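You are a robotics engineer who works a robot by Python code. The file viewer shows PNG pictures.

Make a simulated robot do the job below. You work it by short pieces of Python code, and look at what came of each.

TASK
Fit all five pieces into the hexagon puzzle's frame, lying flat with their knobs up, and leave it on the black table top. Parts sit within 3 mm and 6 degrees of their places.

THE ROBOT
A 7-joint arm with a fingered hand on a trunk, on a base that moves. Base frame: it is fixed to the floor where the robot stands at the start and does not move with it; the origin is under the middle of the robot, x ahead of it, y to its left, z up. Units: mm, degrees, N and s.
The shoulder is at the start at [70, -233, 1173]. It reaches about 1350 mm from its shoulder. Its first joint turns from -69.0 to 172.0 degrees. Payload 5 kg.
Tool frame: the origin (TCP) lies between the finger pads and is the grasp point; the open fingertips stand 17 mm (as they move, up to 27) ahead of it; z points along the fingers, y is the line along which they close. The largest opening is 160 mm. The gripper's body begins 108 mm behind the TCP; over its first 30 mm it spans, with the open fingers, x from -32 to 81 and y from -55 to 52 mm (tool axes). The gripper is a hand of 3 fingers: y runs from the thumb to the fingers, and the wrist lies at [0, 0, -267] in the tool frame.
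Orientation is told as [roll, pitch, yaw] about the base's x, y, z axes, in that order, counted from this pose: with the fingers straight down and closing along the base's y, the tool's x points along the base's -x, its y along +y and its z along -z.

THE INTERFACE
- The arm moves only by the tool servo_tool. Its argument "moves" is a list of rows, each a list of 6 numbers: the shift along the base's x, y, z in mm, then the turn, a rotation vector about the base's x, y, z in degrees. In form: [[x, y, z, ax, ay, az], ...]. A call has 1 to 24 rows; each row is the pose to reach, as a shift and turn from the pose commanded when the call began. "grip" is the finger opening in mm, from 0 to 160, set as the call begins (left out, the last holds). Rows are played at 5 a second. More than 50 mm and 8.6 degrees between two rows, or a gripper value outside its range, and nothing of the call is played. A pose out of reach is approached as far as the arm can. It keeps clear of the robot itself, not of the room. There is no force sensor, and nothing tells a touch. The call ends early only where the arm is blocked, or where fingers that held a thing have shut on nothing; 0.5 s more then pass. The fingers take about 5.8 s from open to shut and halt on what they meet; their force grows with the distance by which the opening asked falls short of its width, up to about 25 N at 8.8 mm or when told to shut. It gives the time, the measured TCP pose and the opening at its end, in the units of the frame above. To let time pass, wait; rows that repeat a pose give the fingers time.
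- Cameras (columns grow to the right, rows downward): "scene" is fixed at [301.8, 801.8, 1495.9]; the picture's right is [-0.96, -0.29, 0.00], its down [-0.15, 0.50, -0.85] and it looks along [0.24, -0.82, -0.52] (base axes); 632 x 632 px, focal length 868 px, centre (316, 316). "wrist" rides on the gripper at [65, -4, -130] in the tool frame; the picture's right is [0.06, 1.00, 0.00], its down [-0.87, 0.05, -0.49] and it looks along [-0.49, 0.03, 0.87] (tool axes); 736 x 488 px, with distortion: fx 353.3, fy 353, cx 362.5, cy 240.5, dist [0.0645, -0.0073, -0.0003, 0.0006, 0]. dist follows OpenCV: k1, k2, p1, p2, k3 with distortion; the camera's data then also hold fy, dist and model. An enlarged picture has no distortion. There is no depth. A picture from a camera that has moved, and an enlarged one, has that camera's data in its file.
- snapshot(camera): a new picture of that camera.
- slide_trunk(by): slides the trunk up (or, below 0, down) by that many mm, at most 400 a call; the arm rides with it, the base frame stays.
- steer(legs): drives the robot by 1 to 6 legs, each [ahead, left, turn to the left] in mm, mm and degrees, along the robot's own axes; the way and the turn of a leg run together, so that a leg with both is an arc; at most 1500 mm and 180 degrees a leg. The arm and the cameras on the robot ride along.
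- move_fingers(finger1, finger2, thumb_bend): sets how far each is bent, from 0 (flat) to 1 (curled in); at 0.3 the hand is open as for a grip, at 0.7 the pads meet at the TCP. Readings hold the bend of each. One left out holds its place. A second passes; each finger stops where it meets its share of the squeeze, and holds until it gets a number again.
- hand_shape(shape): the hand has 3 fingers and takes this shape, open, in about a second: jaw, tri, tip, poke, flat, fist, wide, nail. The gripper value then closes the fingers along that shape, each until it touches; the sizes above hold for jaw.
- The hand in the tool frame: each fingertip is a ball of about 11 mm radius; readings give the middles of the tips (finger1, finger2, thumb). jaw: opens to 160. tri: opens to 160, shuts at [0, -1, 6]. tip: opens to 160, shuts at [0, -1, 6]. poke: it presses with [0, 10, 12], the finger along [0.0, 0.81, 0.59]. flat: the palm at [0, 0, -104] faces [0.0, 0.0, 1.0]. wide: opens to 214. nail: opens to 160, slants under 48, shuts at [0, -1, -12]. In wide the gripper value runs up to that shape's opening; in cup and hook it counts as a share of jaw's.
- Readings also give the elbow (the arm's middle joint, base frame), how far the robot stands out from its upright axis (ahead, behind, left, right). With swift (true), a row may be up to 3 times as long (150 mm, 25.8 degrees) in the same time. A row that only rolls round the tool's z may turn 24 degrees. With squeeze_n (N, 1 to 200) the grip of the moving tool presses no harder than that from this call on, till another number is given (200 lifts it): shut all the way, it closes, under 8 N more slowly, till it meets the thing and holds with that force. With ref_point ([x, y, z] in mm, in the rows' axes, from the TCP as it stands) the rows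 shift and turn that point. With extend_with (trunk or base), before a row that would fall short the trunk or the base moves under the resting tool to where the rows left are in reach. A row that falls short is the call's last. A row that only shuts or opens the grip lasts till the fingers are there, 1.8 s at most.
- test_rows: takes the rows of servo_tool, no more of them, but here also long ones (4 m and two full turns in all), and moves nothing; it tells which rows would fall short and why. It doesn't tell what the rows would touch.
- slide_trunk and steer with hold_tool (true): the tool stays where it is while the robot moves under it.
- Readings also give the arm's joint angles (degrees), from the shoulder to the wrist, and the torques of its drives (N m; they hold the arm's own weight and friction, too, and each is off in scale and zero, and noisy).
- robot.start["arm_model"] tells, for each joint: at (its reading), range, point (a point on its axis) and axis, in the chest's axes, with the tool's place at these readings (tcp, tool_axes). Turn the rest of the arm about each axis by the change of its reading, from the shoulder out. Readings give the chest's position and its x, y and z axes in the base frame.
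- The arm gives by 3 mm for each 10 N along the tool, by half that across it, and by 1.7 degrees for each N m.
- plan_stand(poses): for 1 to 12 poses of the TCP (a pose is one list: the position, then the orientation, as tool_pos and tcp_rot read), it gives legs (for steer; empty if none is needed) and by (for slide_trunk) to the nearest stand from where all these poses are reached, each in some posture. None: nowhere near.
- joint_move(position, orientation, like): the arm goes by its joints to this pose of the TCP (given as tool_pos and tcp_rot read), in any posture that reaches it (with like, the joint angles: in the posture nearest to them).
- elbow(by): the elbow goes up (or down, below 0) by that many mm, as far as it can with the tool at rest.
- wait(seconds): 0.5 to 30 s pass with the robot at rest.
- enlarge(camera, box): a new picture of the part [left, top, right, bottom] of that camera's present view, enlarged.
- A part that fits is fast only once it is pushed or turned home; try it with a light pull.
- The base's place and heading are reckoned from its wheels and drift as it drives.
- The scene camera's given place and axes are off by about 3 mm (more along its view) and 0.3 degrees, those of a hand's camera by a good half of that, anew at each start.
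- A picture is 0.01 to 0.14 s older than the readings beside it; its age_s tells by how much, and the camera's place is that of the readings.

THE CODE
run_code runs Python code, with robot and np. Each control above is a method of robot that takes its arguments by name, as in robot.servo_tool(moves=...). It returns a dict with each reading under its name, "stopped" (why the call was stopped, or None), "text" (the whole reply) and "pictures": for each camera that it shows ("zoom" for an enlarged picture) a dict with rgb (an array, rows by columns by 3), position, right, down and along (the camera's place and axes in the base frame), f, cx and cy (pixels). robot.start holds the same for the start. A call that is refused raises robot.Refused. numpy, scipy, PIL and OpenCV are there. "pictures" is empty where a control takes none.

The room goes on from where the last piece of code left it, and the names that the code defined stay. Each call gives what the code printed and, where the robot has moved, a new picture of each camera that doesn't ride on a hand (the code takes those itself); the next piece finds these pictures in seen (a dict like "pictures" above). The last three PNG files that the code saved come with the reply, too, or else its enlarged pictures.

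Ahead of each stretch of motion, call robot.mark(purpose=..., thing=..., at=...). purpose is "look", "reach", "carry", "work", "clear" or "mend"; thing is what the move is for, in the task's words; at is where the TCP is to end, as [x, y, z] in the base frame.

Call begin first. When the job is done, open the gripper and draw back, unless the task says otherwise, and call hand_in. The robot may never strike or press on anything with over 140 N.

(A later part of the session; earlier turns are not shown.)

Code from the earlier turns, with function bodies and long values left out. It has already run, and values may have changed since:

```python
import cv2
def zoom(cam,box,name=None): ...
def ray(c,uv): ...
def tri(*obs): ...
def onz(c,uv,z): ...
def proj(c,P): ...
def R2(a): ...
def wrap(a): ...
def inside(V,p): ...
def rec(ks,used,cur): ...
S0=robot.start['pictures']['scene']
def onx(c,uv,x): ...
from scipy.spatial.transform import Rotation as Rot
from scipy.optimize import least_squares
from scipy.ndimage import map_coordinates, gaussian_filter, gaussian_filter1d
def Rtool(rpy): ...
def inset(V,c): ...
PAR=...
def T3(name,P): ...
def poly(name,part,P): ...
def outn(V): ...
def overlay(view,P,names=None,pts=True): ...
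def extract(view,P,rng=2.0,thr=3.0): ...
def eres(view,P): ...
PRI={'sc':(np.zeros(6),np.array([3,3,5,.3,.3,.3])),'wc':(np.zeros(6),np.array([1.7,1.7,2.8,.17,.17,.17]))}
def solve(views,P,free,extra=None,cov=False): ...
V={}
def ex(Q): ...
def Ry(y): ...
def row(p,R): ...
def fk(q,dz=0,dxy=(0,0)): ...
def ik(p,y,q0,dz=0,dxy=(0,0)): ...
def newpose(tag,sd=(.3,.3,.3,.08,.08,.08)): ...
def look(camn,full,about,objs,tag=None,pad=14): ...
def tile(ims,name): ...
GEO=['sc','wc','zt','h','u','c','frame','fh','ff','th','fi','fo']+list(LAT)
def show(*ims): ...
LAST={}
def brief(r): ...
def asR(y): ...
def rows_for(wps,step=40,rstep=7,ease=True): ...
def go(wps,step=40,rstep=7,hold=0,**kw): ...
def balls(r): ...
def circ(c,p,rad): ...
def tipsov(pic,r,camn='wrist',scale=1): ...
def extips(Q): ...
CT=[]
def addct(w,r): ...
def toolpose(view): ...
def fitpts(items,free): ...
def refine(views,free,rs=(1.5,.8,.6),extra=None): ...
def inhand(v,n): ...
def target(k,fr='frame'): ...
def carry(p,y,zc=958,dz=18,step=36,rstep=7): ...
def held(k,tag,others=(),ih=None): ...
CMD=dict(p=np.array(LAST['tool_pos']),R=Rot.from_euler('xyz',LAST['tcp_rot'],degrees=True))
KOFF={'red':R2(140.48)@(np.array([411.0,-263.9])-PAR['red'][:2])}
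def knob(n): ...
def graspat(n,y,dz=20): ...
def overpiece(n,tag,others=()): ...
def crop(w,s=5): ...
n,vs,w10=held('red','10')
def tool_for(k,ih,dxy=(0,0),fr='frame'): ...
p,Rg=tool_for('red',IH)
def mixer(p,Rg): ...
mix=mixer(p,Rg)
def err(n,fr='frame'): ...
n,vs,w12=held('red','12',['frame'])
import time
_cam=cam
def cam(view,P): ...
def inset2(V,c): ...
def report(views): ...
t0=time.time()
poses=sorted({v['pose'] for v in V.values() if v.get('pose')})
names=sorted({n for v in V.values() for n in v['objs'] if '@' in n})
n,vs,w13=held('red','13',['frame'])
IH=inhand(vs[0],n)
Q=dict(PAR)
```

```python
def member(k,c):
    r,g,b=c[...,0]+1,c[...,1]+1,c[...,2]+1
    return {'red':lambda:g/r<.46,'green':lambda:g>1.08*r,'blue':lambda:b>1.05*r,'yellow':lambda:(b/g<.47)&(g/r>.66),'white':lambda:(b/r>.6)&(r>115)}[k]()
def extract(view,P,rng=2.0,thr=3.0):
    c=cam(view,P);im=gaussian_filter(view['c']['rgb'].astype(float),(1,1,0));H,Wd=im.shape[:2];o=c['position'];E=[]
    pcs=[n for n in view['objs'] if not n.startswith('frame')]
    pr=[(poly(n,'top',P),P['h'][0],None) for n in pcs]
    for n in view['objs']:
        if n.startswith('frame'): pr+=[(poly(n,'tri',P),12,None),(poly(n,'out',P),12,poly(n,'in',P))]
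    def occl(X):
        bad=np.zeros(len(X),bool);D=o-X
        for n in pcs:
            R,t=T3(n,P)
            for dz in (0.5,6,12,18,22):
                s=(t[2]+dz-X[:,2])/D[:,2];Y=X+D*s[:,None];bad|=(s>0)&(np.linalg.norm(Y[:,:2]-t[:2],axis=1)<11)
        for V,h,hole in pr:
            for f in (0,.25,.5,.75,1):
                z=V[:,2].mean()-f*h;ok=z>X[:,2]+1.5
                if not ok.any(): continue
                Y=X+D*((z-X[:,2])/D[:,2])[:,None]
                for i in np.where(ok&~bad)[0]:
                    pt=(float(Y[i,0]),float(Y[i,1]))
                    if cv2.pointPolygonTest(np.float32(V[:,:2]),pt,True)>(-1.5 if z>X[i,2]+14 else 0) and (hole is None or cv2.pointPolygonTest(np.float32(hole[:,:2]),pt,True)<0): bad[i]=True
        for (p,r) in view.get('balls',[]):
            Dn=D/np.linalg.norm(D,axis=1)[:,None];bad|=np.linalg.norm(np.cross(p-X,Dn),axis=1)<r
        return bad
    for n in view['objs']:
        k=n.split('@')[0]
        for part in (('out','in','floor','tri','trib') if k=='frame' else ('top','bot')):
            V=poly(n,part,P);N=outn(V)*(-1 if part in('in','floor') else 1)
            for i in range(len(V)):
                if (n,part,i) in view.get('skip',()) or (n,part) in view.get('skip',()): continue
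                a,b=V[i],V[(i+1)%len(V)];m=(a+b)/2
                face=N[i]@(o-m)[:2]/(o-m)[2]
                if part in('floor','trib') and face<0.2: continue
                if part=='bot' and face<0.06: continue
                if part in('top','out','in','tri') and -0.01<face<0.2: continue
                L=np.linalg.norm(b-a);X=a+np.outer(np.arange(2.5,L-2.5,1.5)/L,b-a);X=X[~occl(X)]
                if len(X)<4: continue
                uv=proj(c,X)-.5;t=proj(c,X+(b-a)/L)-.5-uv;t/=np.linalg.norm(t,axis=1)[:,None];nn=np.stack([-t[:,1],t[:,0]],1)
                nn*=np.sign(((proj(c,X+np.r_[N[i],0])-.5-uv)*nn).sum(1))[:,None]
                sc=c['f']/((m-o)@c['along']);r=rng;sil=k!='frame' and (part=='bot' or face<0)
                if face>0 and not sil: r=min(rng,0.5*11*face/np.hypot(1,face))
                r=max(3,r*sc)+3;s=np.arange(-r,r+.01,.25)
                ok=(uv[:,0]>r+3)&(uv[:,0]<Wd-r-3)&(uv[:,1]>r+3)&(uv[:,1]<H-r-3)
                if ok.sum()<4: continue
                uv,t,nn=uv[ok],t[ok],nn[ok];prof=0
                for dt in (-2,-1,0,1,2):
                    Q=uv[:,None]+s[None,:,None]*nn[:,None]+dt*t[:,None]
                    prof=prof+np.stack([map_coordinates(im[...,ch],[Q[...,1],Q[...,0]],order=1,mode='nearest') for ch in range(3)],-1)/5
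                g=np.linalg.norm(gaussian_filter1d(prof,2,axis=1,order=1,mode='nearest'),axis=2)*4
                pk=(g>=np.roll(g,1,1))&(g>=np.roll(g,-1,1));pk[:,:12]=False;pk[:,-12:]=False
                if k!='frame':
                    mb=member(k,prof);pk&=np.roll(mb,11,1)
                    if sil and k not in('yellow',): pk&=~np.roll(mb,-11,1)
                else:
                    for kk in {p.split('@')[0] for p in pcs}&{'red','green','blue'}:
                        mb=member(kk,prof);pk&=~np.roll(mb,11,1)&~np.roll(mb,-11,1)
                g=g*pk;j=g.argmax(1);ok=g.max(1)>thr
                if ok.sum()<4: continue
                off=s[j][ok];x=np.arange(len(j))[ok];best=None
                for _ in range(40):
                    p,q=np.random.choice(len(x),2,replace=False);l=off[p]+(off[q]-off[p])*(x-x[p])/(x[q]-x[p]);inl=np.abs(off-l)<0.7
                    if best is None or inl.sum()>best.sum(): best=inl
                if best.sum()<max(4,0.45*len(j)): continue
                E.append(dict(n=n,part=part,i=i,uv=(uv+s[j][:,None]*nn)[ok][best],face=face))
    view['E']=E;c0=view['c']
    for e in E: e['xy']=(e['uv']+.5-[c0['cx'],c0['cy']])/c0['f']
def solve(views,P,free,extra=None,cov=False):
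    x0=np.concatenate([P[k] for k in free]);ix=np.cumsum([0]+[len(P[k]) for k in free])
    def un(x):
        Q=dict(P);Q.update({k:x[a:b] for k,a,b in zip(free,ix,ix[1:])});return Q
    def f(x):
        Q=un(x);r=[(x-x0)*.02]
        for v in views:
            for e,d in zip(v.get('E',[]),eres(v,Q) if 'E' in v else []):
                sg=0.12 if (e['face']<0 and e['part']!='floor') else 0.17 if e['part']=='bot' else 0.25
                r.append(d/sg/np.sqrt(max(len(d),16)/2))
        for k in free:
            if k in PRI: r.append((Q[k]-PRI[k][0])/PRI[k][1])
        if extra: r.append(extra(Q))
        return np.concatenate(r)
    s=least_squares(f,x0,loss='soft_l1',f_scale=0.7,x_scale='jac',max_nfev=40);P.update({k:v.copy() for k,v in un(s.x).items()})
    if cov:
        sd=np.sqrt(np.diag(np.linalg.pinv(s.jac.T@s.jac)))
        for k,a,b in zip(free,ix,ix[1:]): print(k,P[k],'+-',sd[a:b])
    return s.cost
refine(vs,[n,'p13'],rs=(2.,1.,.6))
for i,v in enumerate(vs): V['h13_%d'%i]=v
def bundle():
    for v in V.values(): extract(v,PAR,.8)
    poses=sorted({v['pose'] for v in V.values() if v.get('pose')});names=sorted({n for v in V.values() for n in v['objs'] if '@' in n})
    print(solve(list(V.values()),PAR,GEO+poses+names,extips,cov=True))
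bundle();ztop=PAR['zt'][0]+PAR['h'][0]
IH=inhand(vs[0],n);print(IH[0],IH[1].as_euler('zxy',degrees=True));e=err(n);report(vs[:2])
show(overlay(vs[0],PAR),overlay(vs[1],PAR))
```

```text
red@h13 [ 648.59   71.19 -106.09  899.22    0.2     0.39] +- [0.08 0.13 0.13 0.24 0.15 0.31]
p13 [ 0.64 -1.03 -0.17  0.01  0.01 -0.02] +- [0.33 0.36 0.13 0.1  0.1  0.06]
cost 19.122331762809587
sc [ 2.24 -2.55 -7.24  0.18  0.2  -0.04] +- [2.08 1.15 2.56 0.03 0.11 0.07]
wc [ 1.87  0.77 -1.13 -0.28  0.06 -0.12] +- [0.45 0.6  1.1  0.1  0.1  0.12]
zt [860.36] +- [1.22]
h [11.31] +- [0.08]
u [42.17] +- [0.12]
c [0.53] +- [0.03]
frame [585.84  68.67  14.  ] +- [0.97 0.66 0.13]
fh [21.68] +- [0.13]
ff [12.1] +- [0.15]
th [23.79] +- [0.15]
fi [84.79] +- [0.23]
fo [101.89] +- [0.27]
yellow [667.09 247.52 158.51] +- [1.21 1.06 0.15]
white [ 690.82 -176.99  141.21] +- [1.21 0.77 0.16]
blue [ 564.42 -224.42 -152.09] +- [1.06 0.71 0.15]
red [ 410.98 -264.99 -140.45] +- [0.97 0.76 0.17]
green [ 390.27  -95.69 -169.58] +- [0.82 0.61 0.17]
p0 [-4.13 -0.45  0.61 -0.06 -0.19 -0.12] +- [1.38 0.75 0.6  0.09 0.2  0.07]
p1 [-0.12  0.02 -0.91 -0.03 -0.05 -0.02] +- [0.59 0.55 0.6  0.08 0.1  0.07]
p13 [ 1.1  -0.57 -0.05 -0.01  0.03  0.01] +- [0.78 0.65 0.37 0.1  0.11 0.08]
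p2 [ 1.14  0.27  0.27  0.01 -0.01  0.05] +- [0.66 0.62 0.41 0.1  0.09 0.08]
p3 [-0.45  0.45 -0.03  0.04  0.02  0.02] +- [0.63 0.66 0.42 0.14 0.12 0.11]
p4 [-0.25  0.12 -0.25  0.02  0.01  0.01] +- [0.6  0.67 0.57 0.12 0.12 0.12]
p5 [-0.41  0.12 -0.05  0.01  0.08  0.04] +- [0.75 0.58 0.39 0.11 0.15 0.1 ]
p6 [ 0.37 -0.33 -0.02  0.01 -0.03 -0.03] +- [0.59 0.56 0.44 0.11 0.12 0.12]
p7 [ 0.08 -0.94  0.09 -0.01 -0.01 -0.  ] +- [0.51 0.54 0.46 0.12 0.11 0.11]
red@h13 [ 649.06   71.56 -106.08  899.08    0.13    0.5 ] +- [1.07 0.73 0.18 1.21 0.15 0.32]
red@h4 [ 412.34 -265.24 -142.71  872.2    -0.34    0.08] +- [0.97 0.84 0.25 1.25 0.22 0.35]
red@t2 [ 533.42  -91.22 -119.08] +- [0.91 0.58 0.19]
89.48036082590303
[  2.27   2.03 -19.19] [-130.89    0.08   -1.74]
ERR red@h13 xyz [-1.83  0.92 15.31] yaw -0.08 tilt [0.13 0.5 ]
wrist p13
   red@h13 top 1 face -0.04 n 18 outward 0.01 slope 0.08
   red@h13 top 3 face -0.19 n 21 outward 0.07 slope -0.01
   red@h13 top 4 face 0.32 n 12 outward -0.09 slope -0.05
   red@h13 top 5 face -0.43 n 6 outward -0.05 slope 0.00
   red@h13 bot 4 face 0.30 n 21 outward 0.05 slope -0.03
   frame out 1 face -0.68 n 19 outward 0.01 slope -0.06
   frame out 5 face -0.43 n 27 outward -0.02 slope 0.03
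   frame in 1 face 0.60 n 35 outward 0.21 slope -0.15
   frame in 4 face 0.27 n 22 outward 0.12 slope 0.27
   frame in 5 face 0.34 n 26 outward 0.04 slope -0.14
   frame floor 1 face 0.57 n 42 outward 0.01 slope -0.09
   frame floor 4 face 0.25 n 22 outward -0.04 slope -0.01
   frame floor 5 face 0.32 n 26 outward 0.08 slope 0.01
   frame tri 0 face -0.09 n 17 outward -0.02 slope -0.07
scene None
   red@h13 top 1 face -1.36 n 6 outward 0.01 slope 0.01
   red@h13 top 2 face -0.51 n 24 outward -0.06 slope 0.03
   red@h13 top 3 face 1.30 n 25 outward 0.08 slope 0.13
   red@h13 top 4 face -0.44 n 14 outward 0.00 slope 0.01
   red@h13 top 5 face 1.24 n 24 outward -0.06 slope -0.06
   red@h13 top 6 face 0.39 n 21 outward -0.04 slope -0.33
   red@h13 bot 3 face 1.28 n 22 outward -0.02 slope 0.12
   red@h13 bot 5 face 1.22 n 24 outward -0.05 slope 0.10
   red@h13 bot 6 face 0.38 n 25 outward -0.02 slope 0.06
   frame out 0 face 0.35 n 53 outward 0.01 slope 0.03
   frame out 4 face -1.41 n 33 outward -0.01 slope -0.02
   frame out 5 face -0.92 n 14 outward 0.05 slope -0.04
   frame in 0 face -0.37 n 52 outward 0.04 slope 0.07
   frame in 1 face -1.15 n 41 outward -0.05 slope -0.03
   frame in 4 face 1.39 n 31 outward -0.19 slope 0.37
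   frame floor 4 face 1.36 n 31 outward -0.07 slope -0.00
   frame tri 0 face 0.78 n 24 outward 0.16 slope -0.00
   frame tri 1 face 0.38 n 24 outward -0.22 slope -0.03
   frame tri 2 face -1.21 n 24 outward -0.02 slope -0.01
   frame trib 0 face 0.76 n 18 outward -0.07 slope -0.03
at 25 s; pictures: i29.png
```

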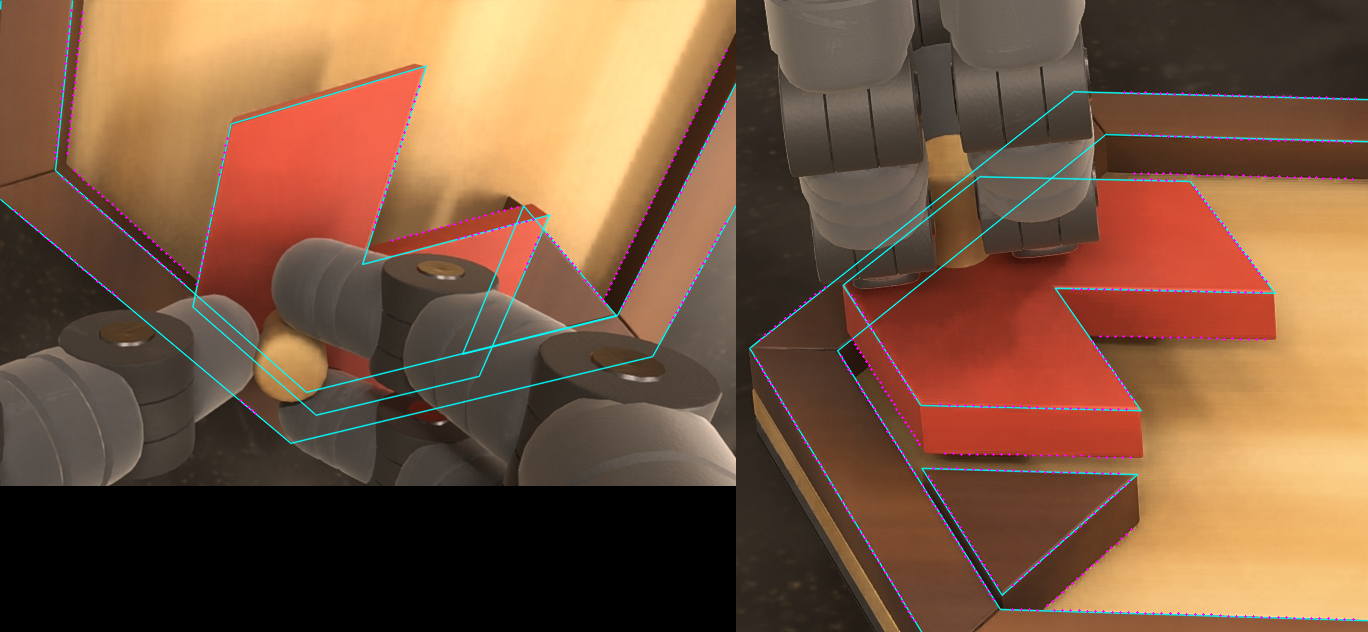

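```python
def nudge(*ds,dyaw=0,tilt=(0,0),step=4,hold=1,**kw):
    R=Rot.from_rotvec([tilt[0],tilt[1],dyaw],degrees=True)*CMD['R']
    return go([(CMD['p']+np.array(d),R) for d in ds],step=step,rstep=2,hold=hold,**kw)
TAG=[13];PLACED=[]
def meas(k,disp=True,rs=(2.,1.,.6)):
    global IH,n,vs
    TAG[0]+=1;tag=str(TAG[0]);n,vs,w=held(k,tag,['frame']+PLACED)
    free=[n,'p'+tag,'frame']+PLACED
    for m in ['frame']+PLACED: PRI[m]=(PAR[m].copy(),np.array([.25,.25,.2]))
    refine(vs,free,rs=rs);IH=inhand(vs[0],n);print('inhand',IH[0],IH[1].as_euler('zxy',degrees=True))
    t,Rt=toolpose(vs[0]);print('tool-cmd',t-CMD['p'])
    for m in PLACED: err(m)
    if disp: show(overlay(vs[0],PAR),overlay(vs[1],PAR))
    return err(n)
nudge((1.0,-1.8,-1.5),(1.0,-1.8,-10))
e=meas('red')
```

```text
5 rows; cmd [650.88  65.48 909.24] [ 0.03  2.03 25.01]
t 26.7 stop None pos [650.5, 66.5, 909.1] rot [0.2, 2.1, 24.7] gap 4.7 
 tips [[14.3, 8.9, 5.8], [-14.9, 11.6, 5.7], [-0.2, -15.6, 5.2]] bend [0.71, 0.69, 0.68] 
 q [118.7, 7.9, -121.0, 93.1, -62.9, 28.5, 58.7] tq [40.86, 6.4, 12.05, -7.32, 0.6, -0.13, -0.51] elbow [448.7, -276.9, 1427.9] chest [-116.6, -1.5, 1172.0]
red@h14 [ 651.05   70.   -105.97  889.42    0.15    0.51] +- [0.09 0.16 0.15 0.29 0.17 0.37]
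p14 [ 0.14 -0.46  0.37  0.03  0.01  0.03] +- [0.31 0.36 0.13 0.1  0.1  0.09]
frame [585.85  68.66  13.99] +- [0.09 0.07 0.09]
cost 14.569620247627117
inhand [  2.36   2.28 -19.37] [-130.74    0.15   -1.69]
tool-cmd [-0.34  1.7  -0.39]
ERR red@h14 xyz [ 0.16 -0.62  5.65] yaw 0.04 tilt [0.15 0.51]
at 27 s; pictures: scene, i30.png
```

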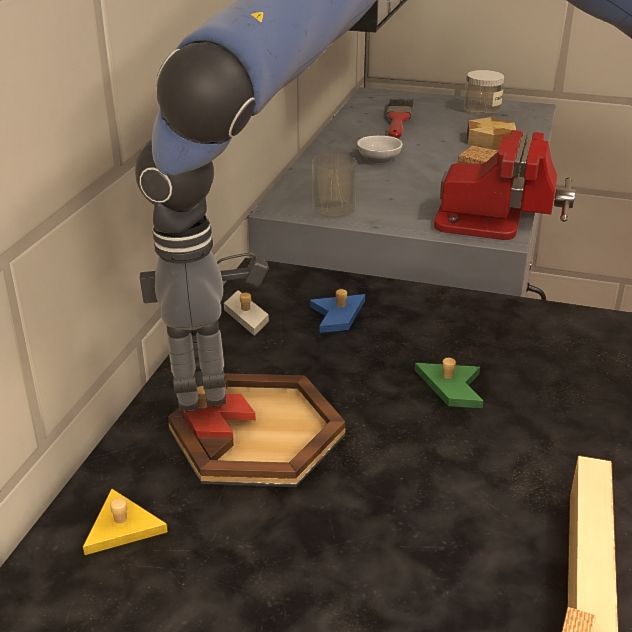

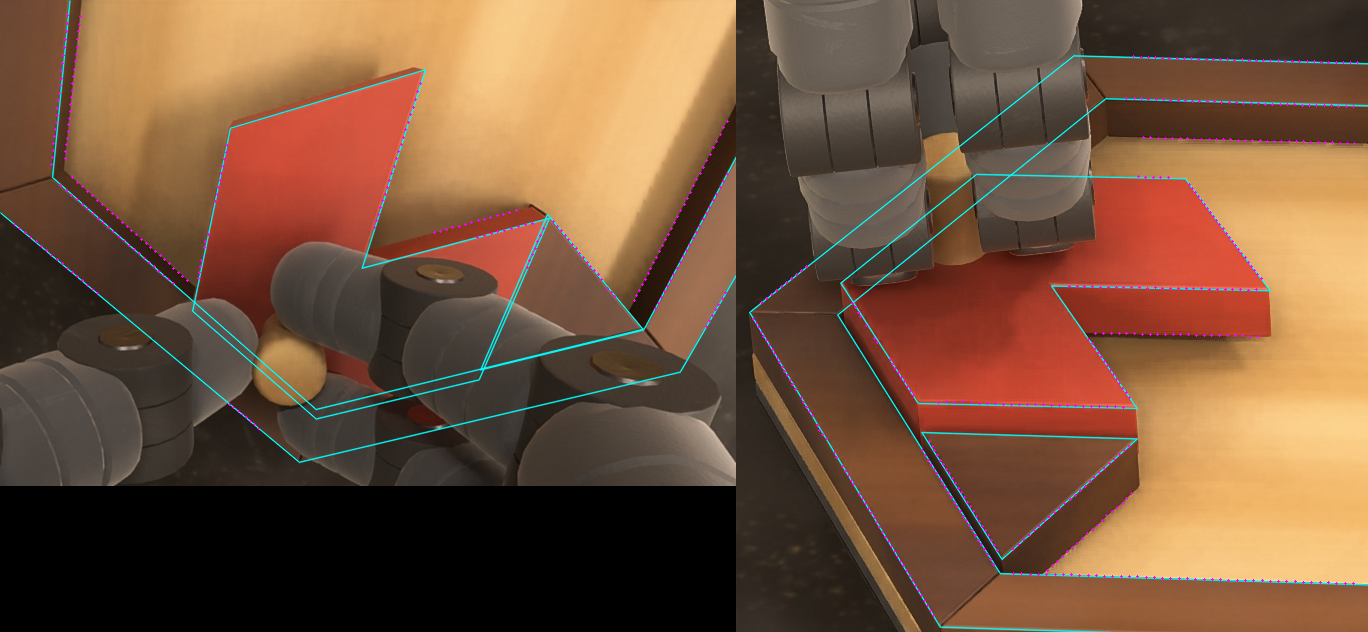

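```python
nudge((0.3,0.9,-5.8),step=3)
e=meas('red')
```

```text
3 rows; cmd [651.18  66.38 903.44] [ 0.03  2.03 25.01]
t 27.6 stop None pos [651.2, 68.3, 902.4] rot [0.2, 2.1, 24.7] gap 4.8 
 tips [[14.3, 8.9, 5.8], [-14.9, 11.6, 5.7], [-0.2, -15.6, 5.2]] bend [0.71, 0.7, 0.68] 
 q [118.3, 7.9, -121.1, 93.1, -62.8, 28.1, 58.7] tq [39.54, 5.55, 11.43, -7.42, 0.57, -0.05, -0.32] elbow [449.9, -278.7, 1421.5] chest [-116.7, -1.5, 1172.0]
red@h15 [ 651.43   70.89 -105.86  884.41    0.04   -0.66] +- [0.1  0.16 0.16 0.3  0.18 0.39]
p15 [ 0.41  0.12 -0.77  0.03 -0.06 -0.03] +- [0.34 0.36 0.13 0.1  0.11 0.09]
frame [585.82  68.7   13.99] +- [0.09 0.07 0.09]
cost 40.68596840105037
inhand [  2.52   2.39 -18.62] [-130.64   -0.53   -2.65]
tool-cmd [-0.39  1.48 -0.36]
ERR red@h15 xyz [0.56 0.23 0.64] yaw 0.14 tilt [ 0.04 -0.66]
at 28 s; pictures: scene, i31.png
```

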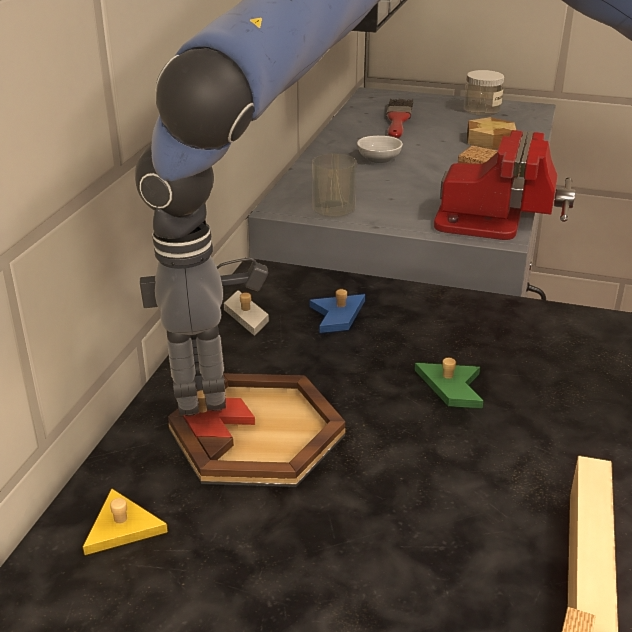

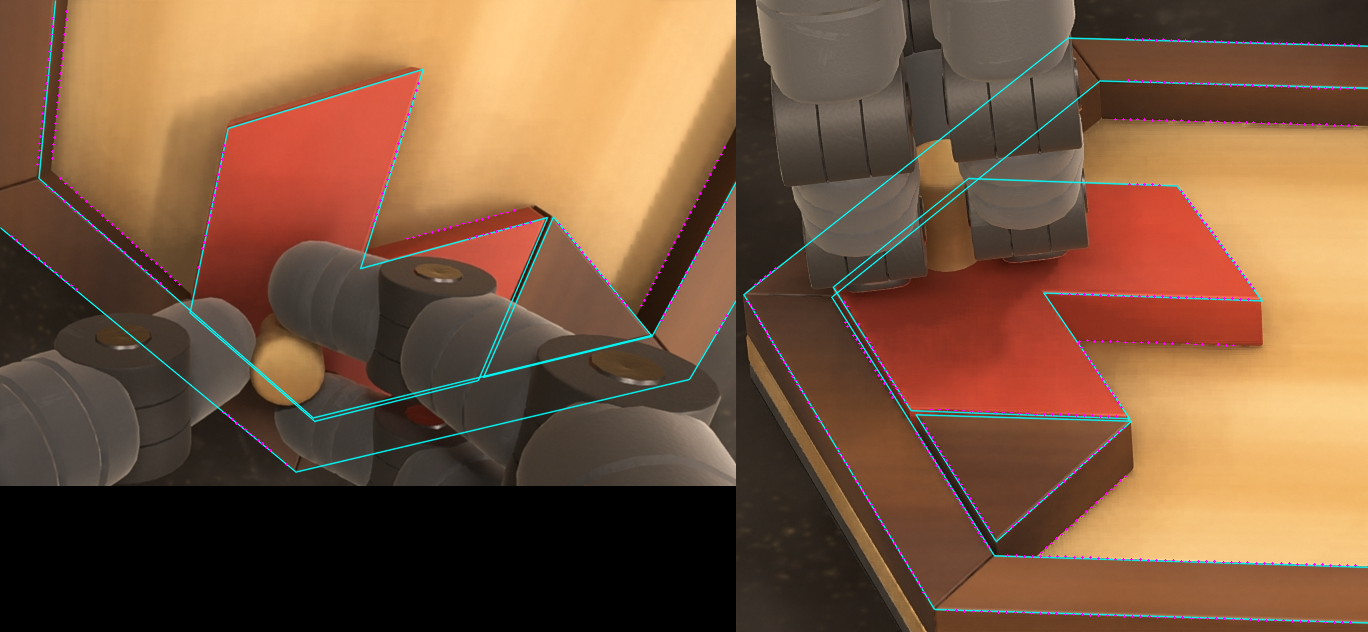

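```python
def knob_from_scene(k,vb,nl,nr):
    c=cam(V['s_'+k],PAR);R,t=T3(k,PAR);d=(t-c['position'])[:2];d/=np.linalg.norm(d)
    b=onz(c,((nl+nr)/2+.5,vb+.5),t[2])[:2]+6.5*d;return R2(-PAR[k][2])@(b-t[:2])
print(KOFF['red'],knob_from_scene('red',292,238,292.5))
for k,a in {'white':(308,287,342),'blue':(299,308,362),'green':(287,279.5,342),'yellow':(329,256,335)}.items(): KOFF[k]=knob_from_scene(k,*a)
def release_and_go(k,nxt,y,zc=948):
    q=PAR[n];PAR[k+'@in']=q[:3].copy();PLACED.append(k+'@in')
    a=CMD['p'].copy()
    robot.mark(purpose='clear',thing=k+' puzzle piece',at=(a+[0,0,30]).tolist())
    robot.servo_tool(moves=[[0]*6],grip=19)
    g=graspat(nxt,y)
    robot.mark(purpose='reach',thing=nxt+' puzzle piece',at=g.tolist())
    g=g+[0.7,-0.8,0];mix=mixer(g,Ry(y))
    go([mix(0,a[2]+26),mix(.12,zc),mix(.9,zc),mix(1,g[2]+34)],step=34,hold=1)
    return g
def checkplaced(disp=True):
    vv=[look('scene',S0,['frame'],['frame']+PLACED,pad=6)]+[look('scene',S0,[m],['frame']+PLACED) for m in PLACED]
    for v in vv: v['balls']=balls(LAST)
    for m in ['frame']+PLACED: PRI[m]=(PAR[m].copy(),np.array([1,1,1.]))
    refine(vv,['frame']+PLACED,rs=(1.5,.8,.5))
    for m in PLACED: err(m)
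    if disp: show(overlay(vv[0],PAR),vv[-1]['c']['rgb'])
    return vv
g=release_and_go('red','green',76)
v,w,t=overpiece('green','g1');show(overlay(v,PAR),w['rgb'])
vv=checkplaced()
```

```text
[-1.57 -0.62] [-0.23 -0.8 ]
12 rows; cmd [394.27 -97.07 925.67] [ 0.  0. 76.]
t 31.8 stop None pos [394.7, -95.2, 925.8] rot [0.1, 0.0, 75.8] gap 19.7 
 tips [[15.2, 19.8, 6.9], [-15.8, 18.7, 6.4], [1.0, -22.4, 5.4]] bend [0.65, 0.65, 0.65] 
 q [131.1, 27.9, -121.8, 136.8, -57.5, 17.3, 27.7] tq [30.58, -3.5, 11.06, -5.07, 0.43, -0.16, -0.44] elbow [346.2, -469.9, 1496.1] chest [-117.5, -3.2, 1171.3]
pg1 [-0.11 -2.03 -0.68 -0.04  0.    0.04] +- [0.39 0.49 0.45 0.13 0.11 0.11]
cost 2.25356745622077
tool by picture [394.9  -96.09 926.73] [ 0.11 -0.01 75.9 ] cmd [394.27 -97.07 925.67] knob in tool [ 0.52  4.94 55.07]
frame [585.87  68.68  14.04] +- [0.04 0.04 0.06]
red@in [ 651.53   70.04 -105.92] +- [0.08 0.1  0.15]
cost 19.788381535742733
ERR red@in [ 0.61 -0.66  0.05]
at 32 s; pictures: scene, i32.png, i33.png
```

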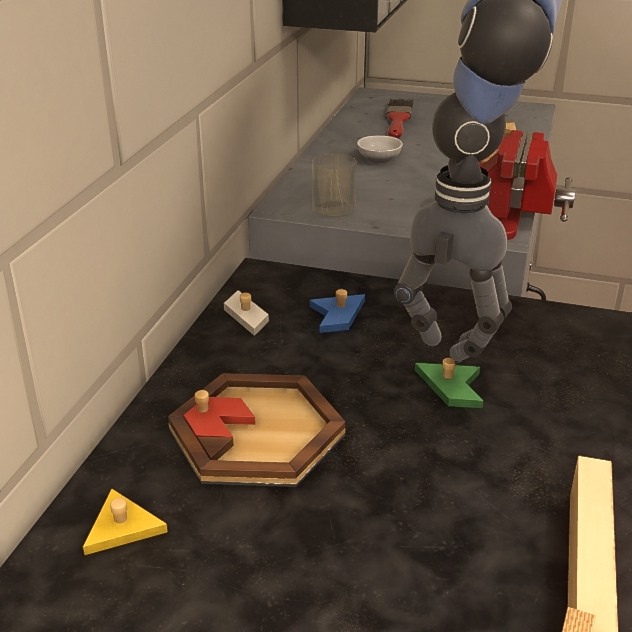

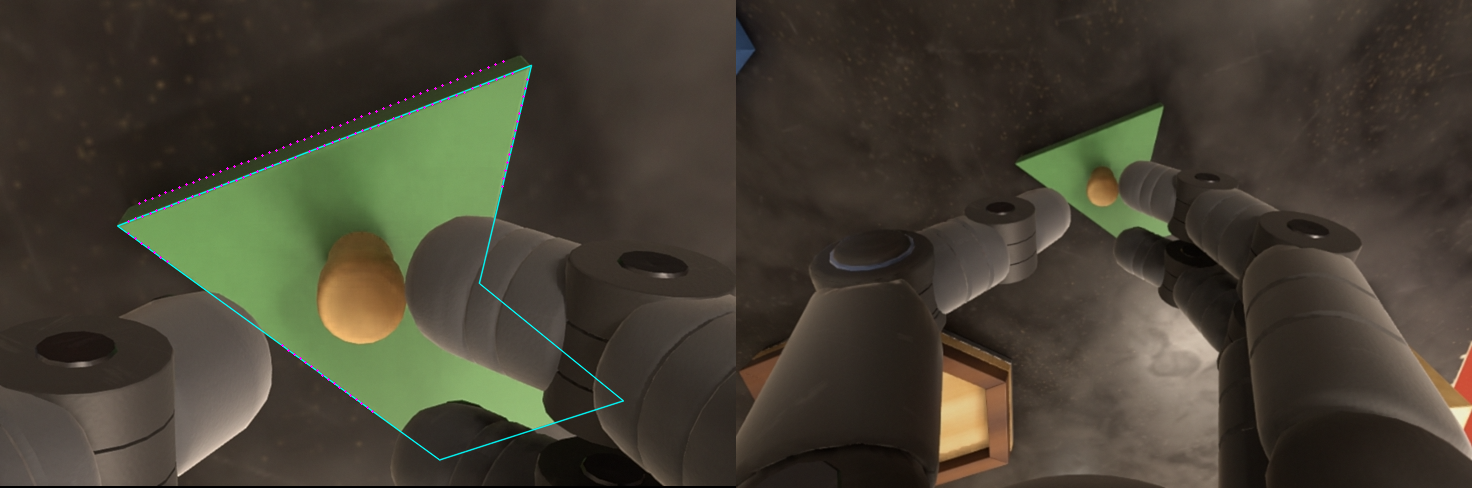

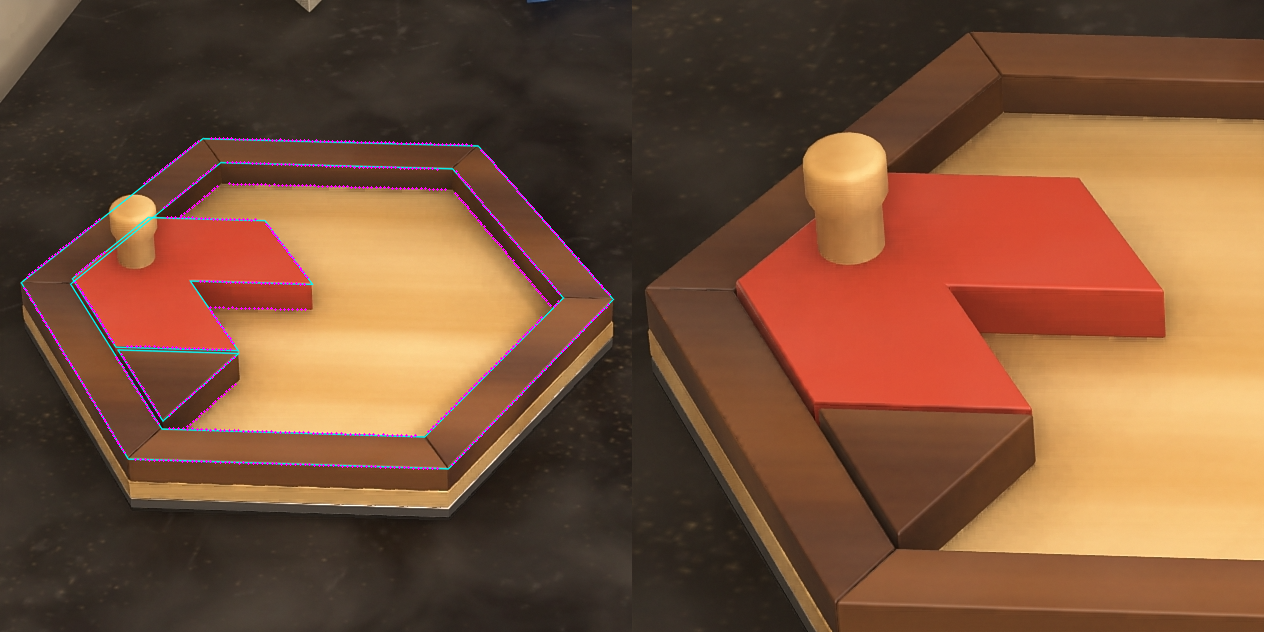

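```python
KT=np.array([-1.5,3.4])
def setknob(k,v,uv):
    b=onz(cam(v,PAR),np.array(uv)+.5,ztop+16.5)[:2];o=R2(-PAR[k][2])@(b-PAR[k][:2]);print('koff',KOFF[k],o);KOFF[k]=o
def graspdelta(k,v):
    t,Rt=toolpose(v);want=np.r_[knob(k),ztop]-Rt@np.r_[KT,19.8];print('delta',want-t);return want-t
setknob('green',v,(361,299))
d=graspdelta('green',v)
nudge(d*[1,1,.4],d,step=11)
v,w,t=overpiece('green','g2');d=graspdelta('green',v);show(overlay(v,PAR),overlay(look('scene',S0,['green'],['green']),PAR))
```

```text
koff [ 0.32 -0.41] [-0.77 -2.15]
delta [ -1.29   0.35 -35.27]
5 rows; cmd [392.98 -96.71 890.4 ] [ 0.  0. 76.]
t 32.9 stop None pos [394.1, -93.3, 890.7] rot [0.2, 0.1, 75.8] gap 19.8 
 tips [[15.2, 19.8, 6.9], [-15.8, 18.7, 6.4], [1.0, -22.4, 5.4]] bend [0.65, 0.65, 0.65] 
 q [127.5, 27.2, -122.9, 137.0, -57.2, 12.9, 27.9] tq [30.1, -3.21, 9.77, -4.93, 0.67, 0.01, -0.34] elbow [366.3, -464.6, 1472.6] chest [-117.2, -3.1, 1171.3]
pg2 [ 0.57 -1.81  0.22 -0.01 -0.02 -0.01] +- [0.36 0.38 0.4  0.12 0.12 0.11]
cost 1.5044188026986889
tool by picture [393.88 -95.72 891.08] [ 0.13  0.03 75.88] cmd [392.98 -96.71 890.4 ] knob in tool [-1.44  3.66 19.42]
delta [-0.27 -0.    0.38]
at 33 s; pictures: scene, i34.png
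```

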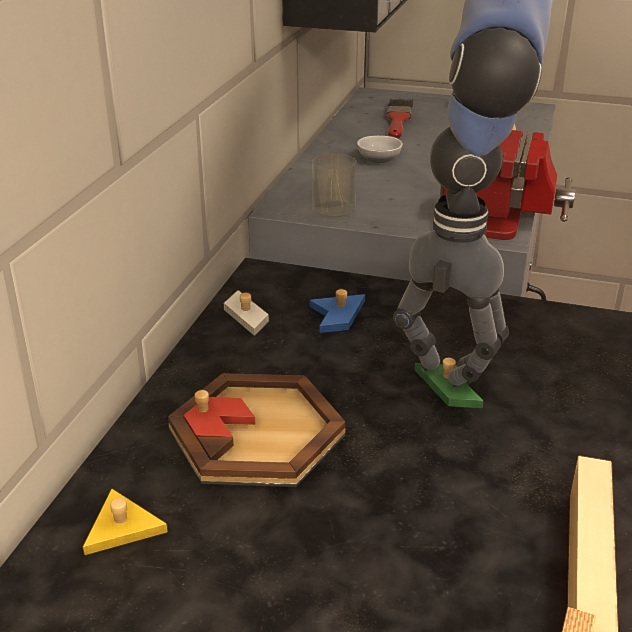

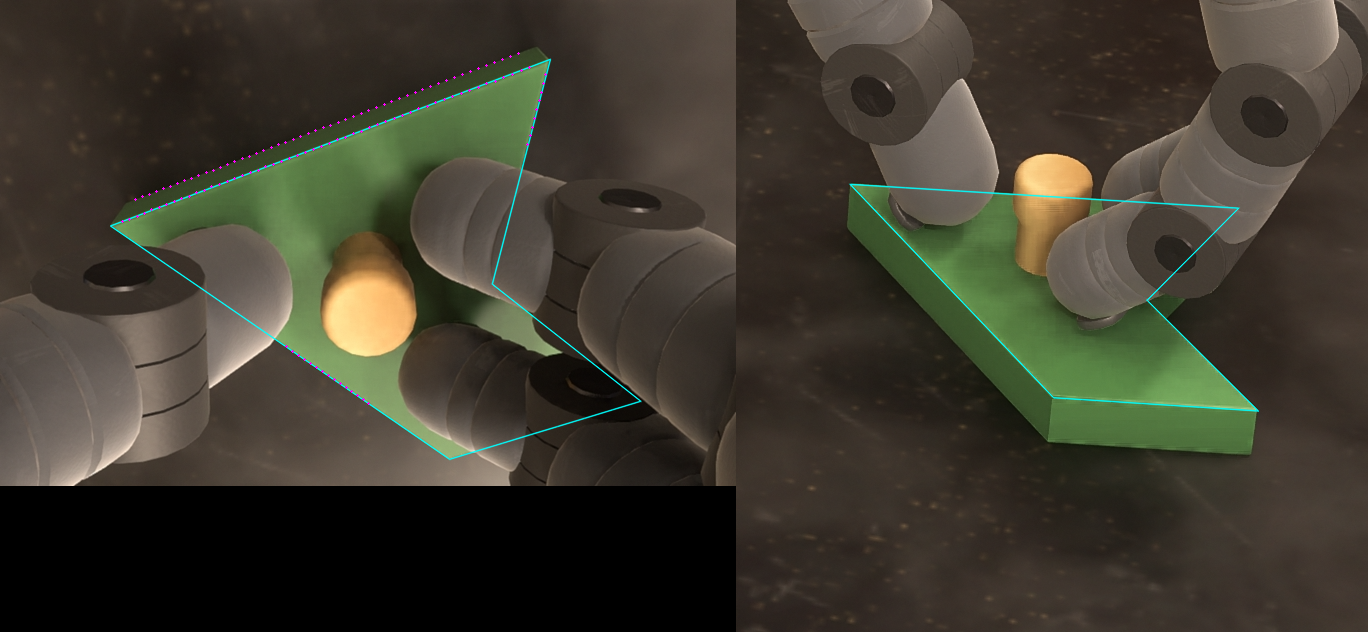

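```python
def meas0(k,rs=(3.,1.5,.7),ref=None):
    global IH,n,vs,wl
    TAG[0]+=1;tag=str(TAG[0]);n,vs,w=held(k,tag)
    refine(vs,[n,'p'+tag],rs=rs);IH=inhand(vs[0],n);print('inhand',IH[0],IH[1].as_euler('zxy',degrees=True))
    show(overlay(vs[0],PAR),overlay(vs[1],PAR));show(crop(ref or wl),crop(w));wl=w
IH=inhand(v,'green');print(IH[0],IH[1].as_euler('zxy',degrees=True))
brief(robot.servo_tool(moves=[[0]*6],grip=2.5,squeeze_n=4))
meas0('green',ref=w10)
```

```text
[ -0.84   3.47 -19.42] [114.54  -0.13  -0.03]
t 34.6 stop None pos [394.1, -93.5, 890.2] rot [0.1, 0.0, 75.8] gap 6.4 
 tips [[15.2, 11.5, 6.2], [-15.5, 10.6, 5.9], [0.6, -14.7, 3.5]] bend [0.69, 0.7, 0.68] 
 q [127.5, 27.2, -123.0, 137.1, -57.2, 12.8, 27.9] tq [30.91, -3.31, 10.19, -4.33, 0.42, 0.02, -0.46] elbow [366.3, -464.6, 1472.6] chest [-117.2, -3.1, 1171.2]
green@h16 [ 389.86  -93.92 -169.61  872.93   -0.06    0.12] +- [0.13 0.83 0.18 0.6  0.33 0.29]
p16 [ 0.37  0.11 -0.06  0.01 -0.01 -0.01] +- [0.44 0.88 0.9  0.12 0.12 0.12]
cost 0.5699171318952313
inhand [ -0.93   3.63 -17.4 ] [114.5    0.02   0.09]
at 35 s; pictures: scene, i35.png, i36.png
```

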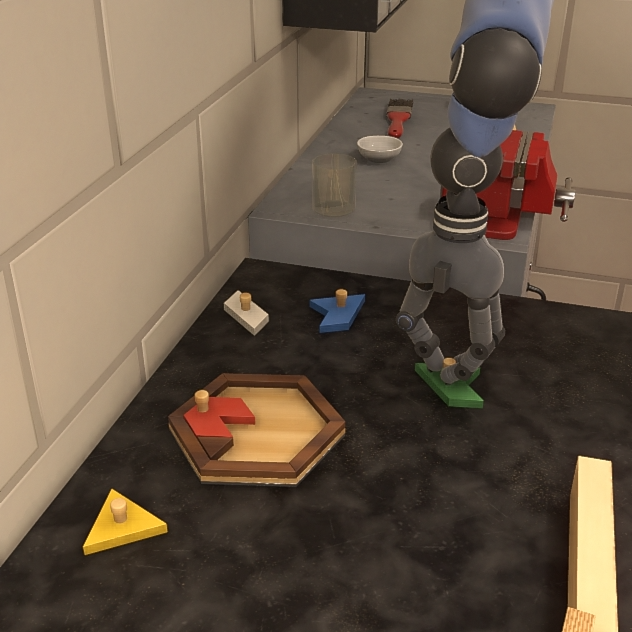

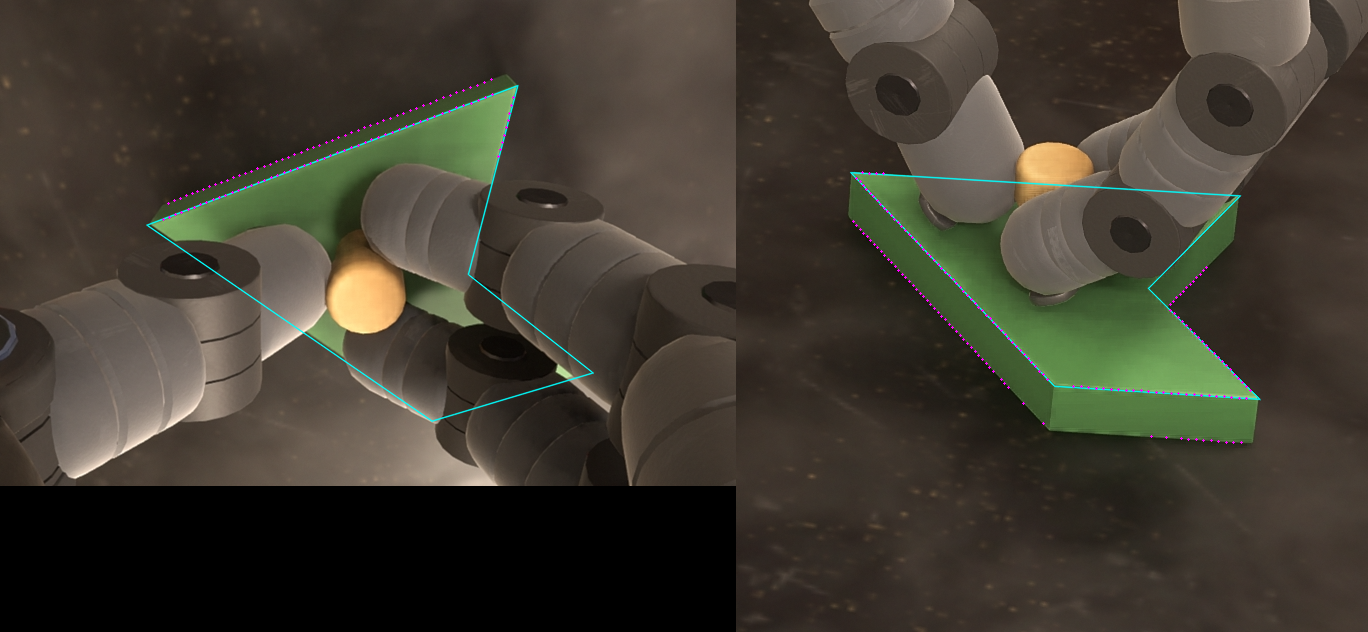

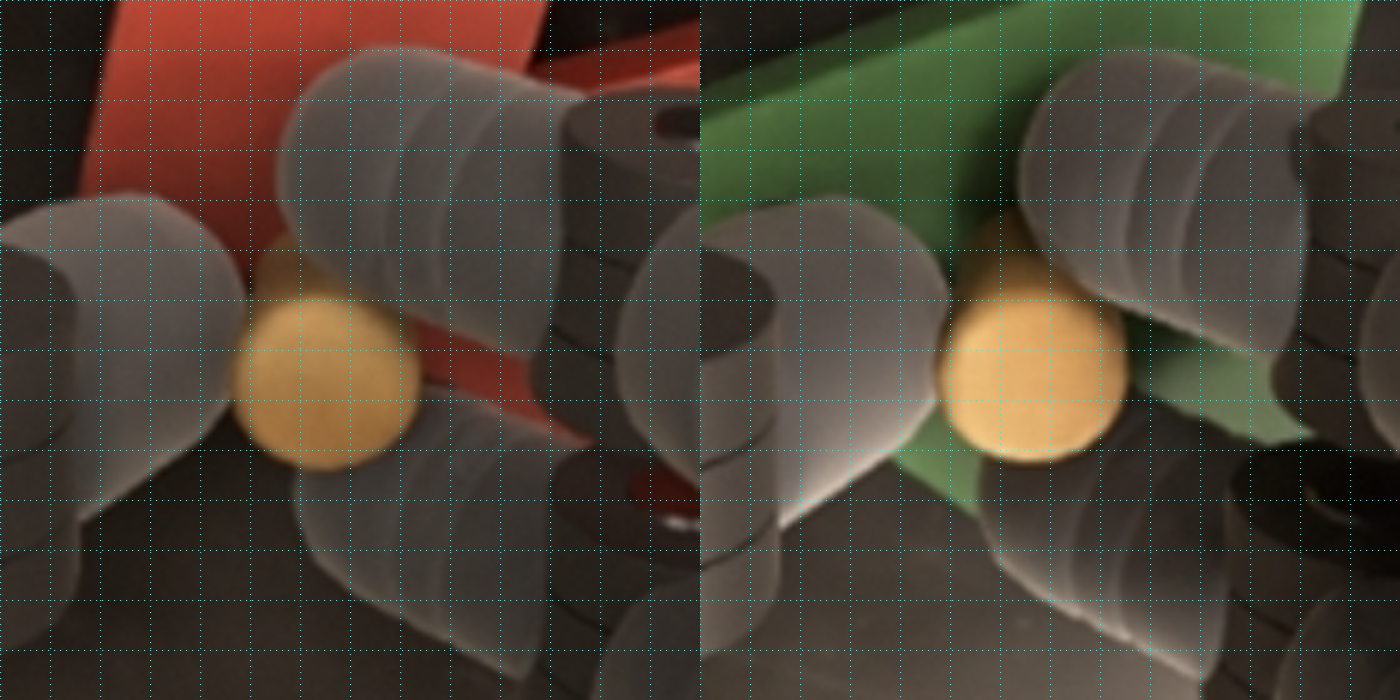

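```python
IH=(np.array([IH[0][0],IH[0][1],-18.7]),IH[1])
p,Rg=tool_for('green',IH);print(p,Rg.as_euler('xyz',degrees=True))
robot.mark(purpose='carry',thing='green puzzle piece',at=p.tolist())
mix=mixer(p,Rg)
r=go([mix(0.0,903,.0),mix(.08,924,.15)],step=12,rstep=5)
meas0('green')
```

```text
[594.96  18.77 902.47] [ -0.02  -0.09 -40.46]
7 rows; cmd [409.13 -87.47 924.  ] [-0.01 -0.01 58.53]
t 36.4 stop None pos [409.5, -85.5, 923.0] rot [0.3, -0.1, 58.7] gap 5.1 
 tips [[15.2, 11.5, 6.2], [-15.5, 10.6, 5.9], [-0.7, -13.7, 4.5]] bend [0.69, 0.7, 0.68] 
 q [129.8, 27.3, -121.4, 134.7, -57.9, 17.4, 43.8] tq [30.01, -4.09, 11.35, -4.38, 0.69, -0.14, -0.41] elbow [355.6, -464.7, 1487.4] chest [-117.2, -3.2, 1171.8]
green@h17 [405.24 -84.51 172.7  905.92   0.51   0.46] +- [0.13 0.82 0.15 0.62 0.19 0.43]
p17 [-0.61 -0.05  0.01  0.    0.02  0.01] +- [0.45 0.89 0.9  0.12 0.12 0.12]
cost 0.9399836557357225
inhand [ -0.83   4.27 -18.67] [114.05   0.38  -0.08]
at 36 s; pictures: scene, i37.png, i38.png
```

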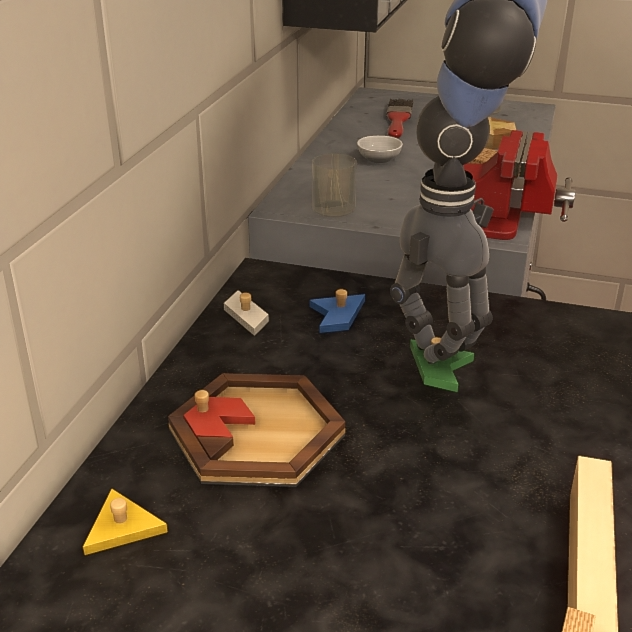

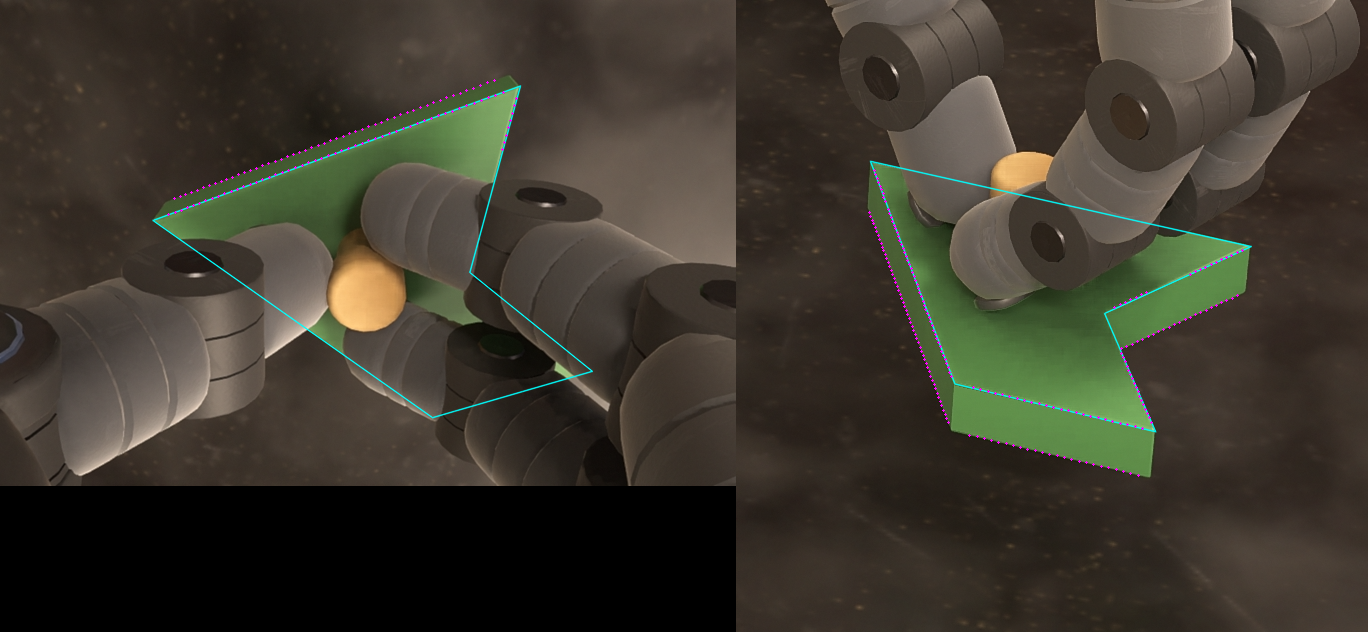

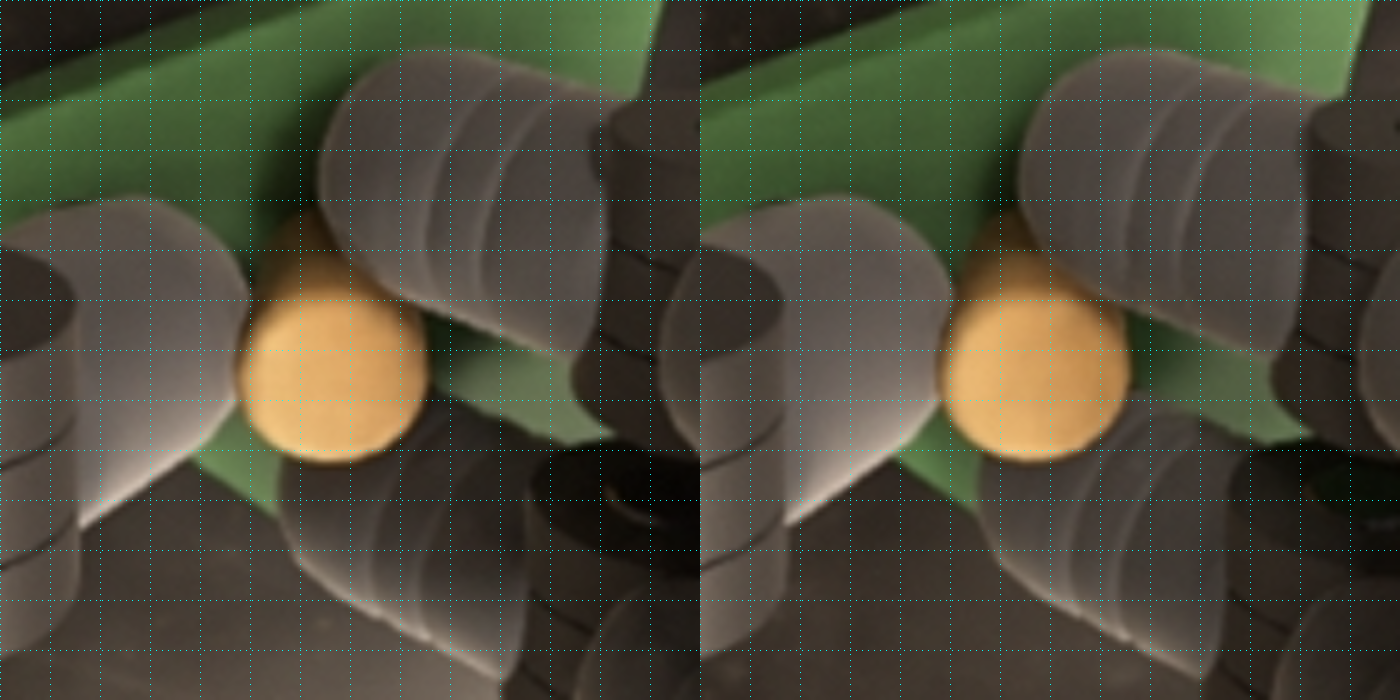

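```python
p,Rg=tool_for('green',IH,dxy=(-1.0,-0.3));p=p-[0,1.3,0]
mix=mixer(p,Rg)
r=go([mix(.85,924,.92),mix(1,p[2]+15.5)],step=22,rstep=7,hold=1)
def gaps(n):
    # least gap of each edge of n to the frame and placed pieces
    A=poly(n,'bot',PAR)[:,:2];N=outn(A);obs=[('wall',poly('frame','in',PAR)[:,:2],-1),('tri',poly('frame','tri',PAR)[:,:2],1)]+[(m,poly(m,'top',PAR)[:,:2],1) for m in PLACED if m!=n]
    out=[]
    for i in range(len(A)):
        a,b=A[i],A[(i+1)%len(A)];L=np.linalg.norm(b-a);t=(b-a)/L
        for nm,B,s in obs:
            M=s*outn(B)
            for j in range(len(B)):
                c,d=B[j],B[(j+1)%len(B)]
                if N[i]@M[j]>-.95 or abs((c-a)@N[i])>10: continue
                u0,u1=sorted([(c-a)@t,(d-a)@t]);u0=max(u0,0);u1=min(u1,L)
                if u1-u0<8: continue
                gg=[(a+u*t-c)@M[j] for u in (u0,u1)];out+=[(a+u*t,M[j],g_) for u,g_ in zip((u0,u1),gg)]
                print('  edge',i,'dir %.0f'%np.degrees(np.arctan2(N[i,1],N[i,0])),nm,np.array(gg))
    return out
e=meas('green');G=gaps(n);show(overlay(vs[2],PAR))
```

```text
17 rows; cmd [593.62  16.78 917.96] [ -0.38   0.08 -40.01]
t 40.3 stop None pos [593.9, 19.0, 916.8] rot [-0.3, 0.2, -40.0] gap 5.1 
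 tips [[15.2, 11.5, 6.2], [-15.5, 10.6, 5.9], [-0.7, -13.7, 4.5]] bend [0.69, 0.7, 0.68] 
 q [119.5, 15.9, -117.4, 105.5, -64.9, 22.5, 127.6] tq [38.51, 3.62, 12.48, -5.94, 0.77, -0.1, -0.45] elbow [432.7, -357.4, 1428.6] chest [-115.1, -2.2, 1172.9]
green@h18 [595.11  21.65  73.73 898.41   0.16   0.12] +- [0.13 0.2  0.19 0.18 0.29 0.17]
p18 [ 1.04  0.79 -0.08  0.04  0.09  0.02] +- [0.36 0.4  0.16 0.1  0.11 0.08]
frame [585.83  68.63  14.06] +- [0.06 0.08 0.08]
red@in [ 651.59   70.14 -105.85] +- [0.1  0.12 0.14]
cost 19.658975599036065
inhand [ -0.61   4.05 -18.76] [113.77   0.34   0.02]
tool-cmd [-0.54  1.42 -0.78]
ERR red@in [ 0.71 -0.53  0.09]
ERR green@h18 xyz [-1.49 -0.4  14.64] yaw -0.33 tilt [0.16 0.12]
  edge 1 dir 44 red@in [2.26 2.56]
  edge 2 dir 104 red@in [0.44 0.72]
  edge 3 dir -16 wall [2.04 2.27]
  edge 4 dir -76 wall [0.68 1.16]
at 40 s; pictures: scene, i39.png, i40.png
```

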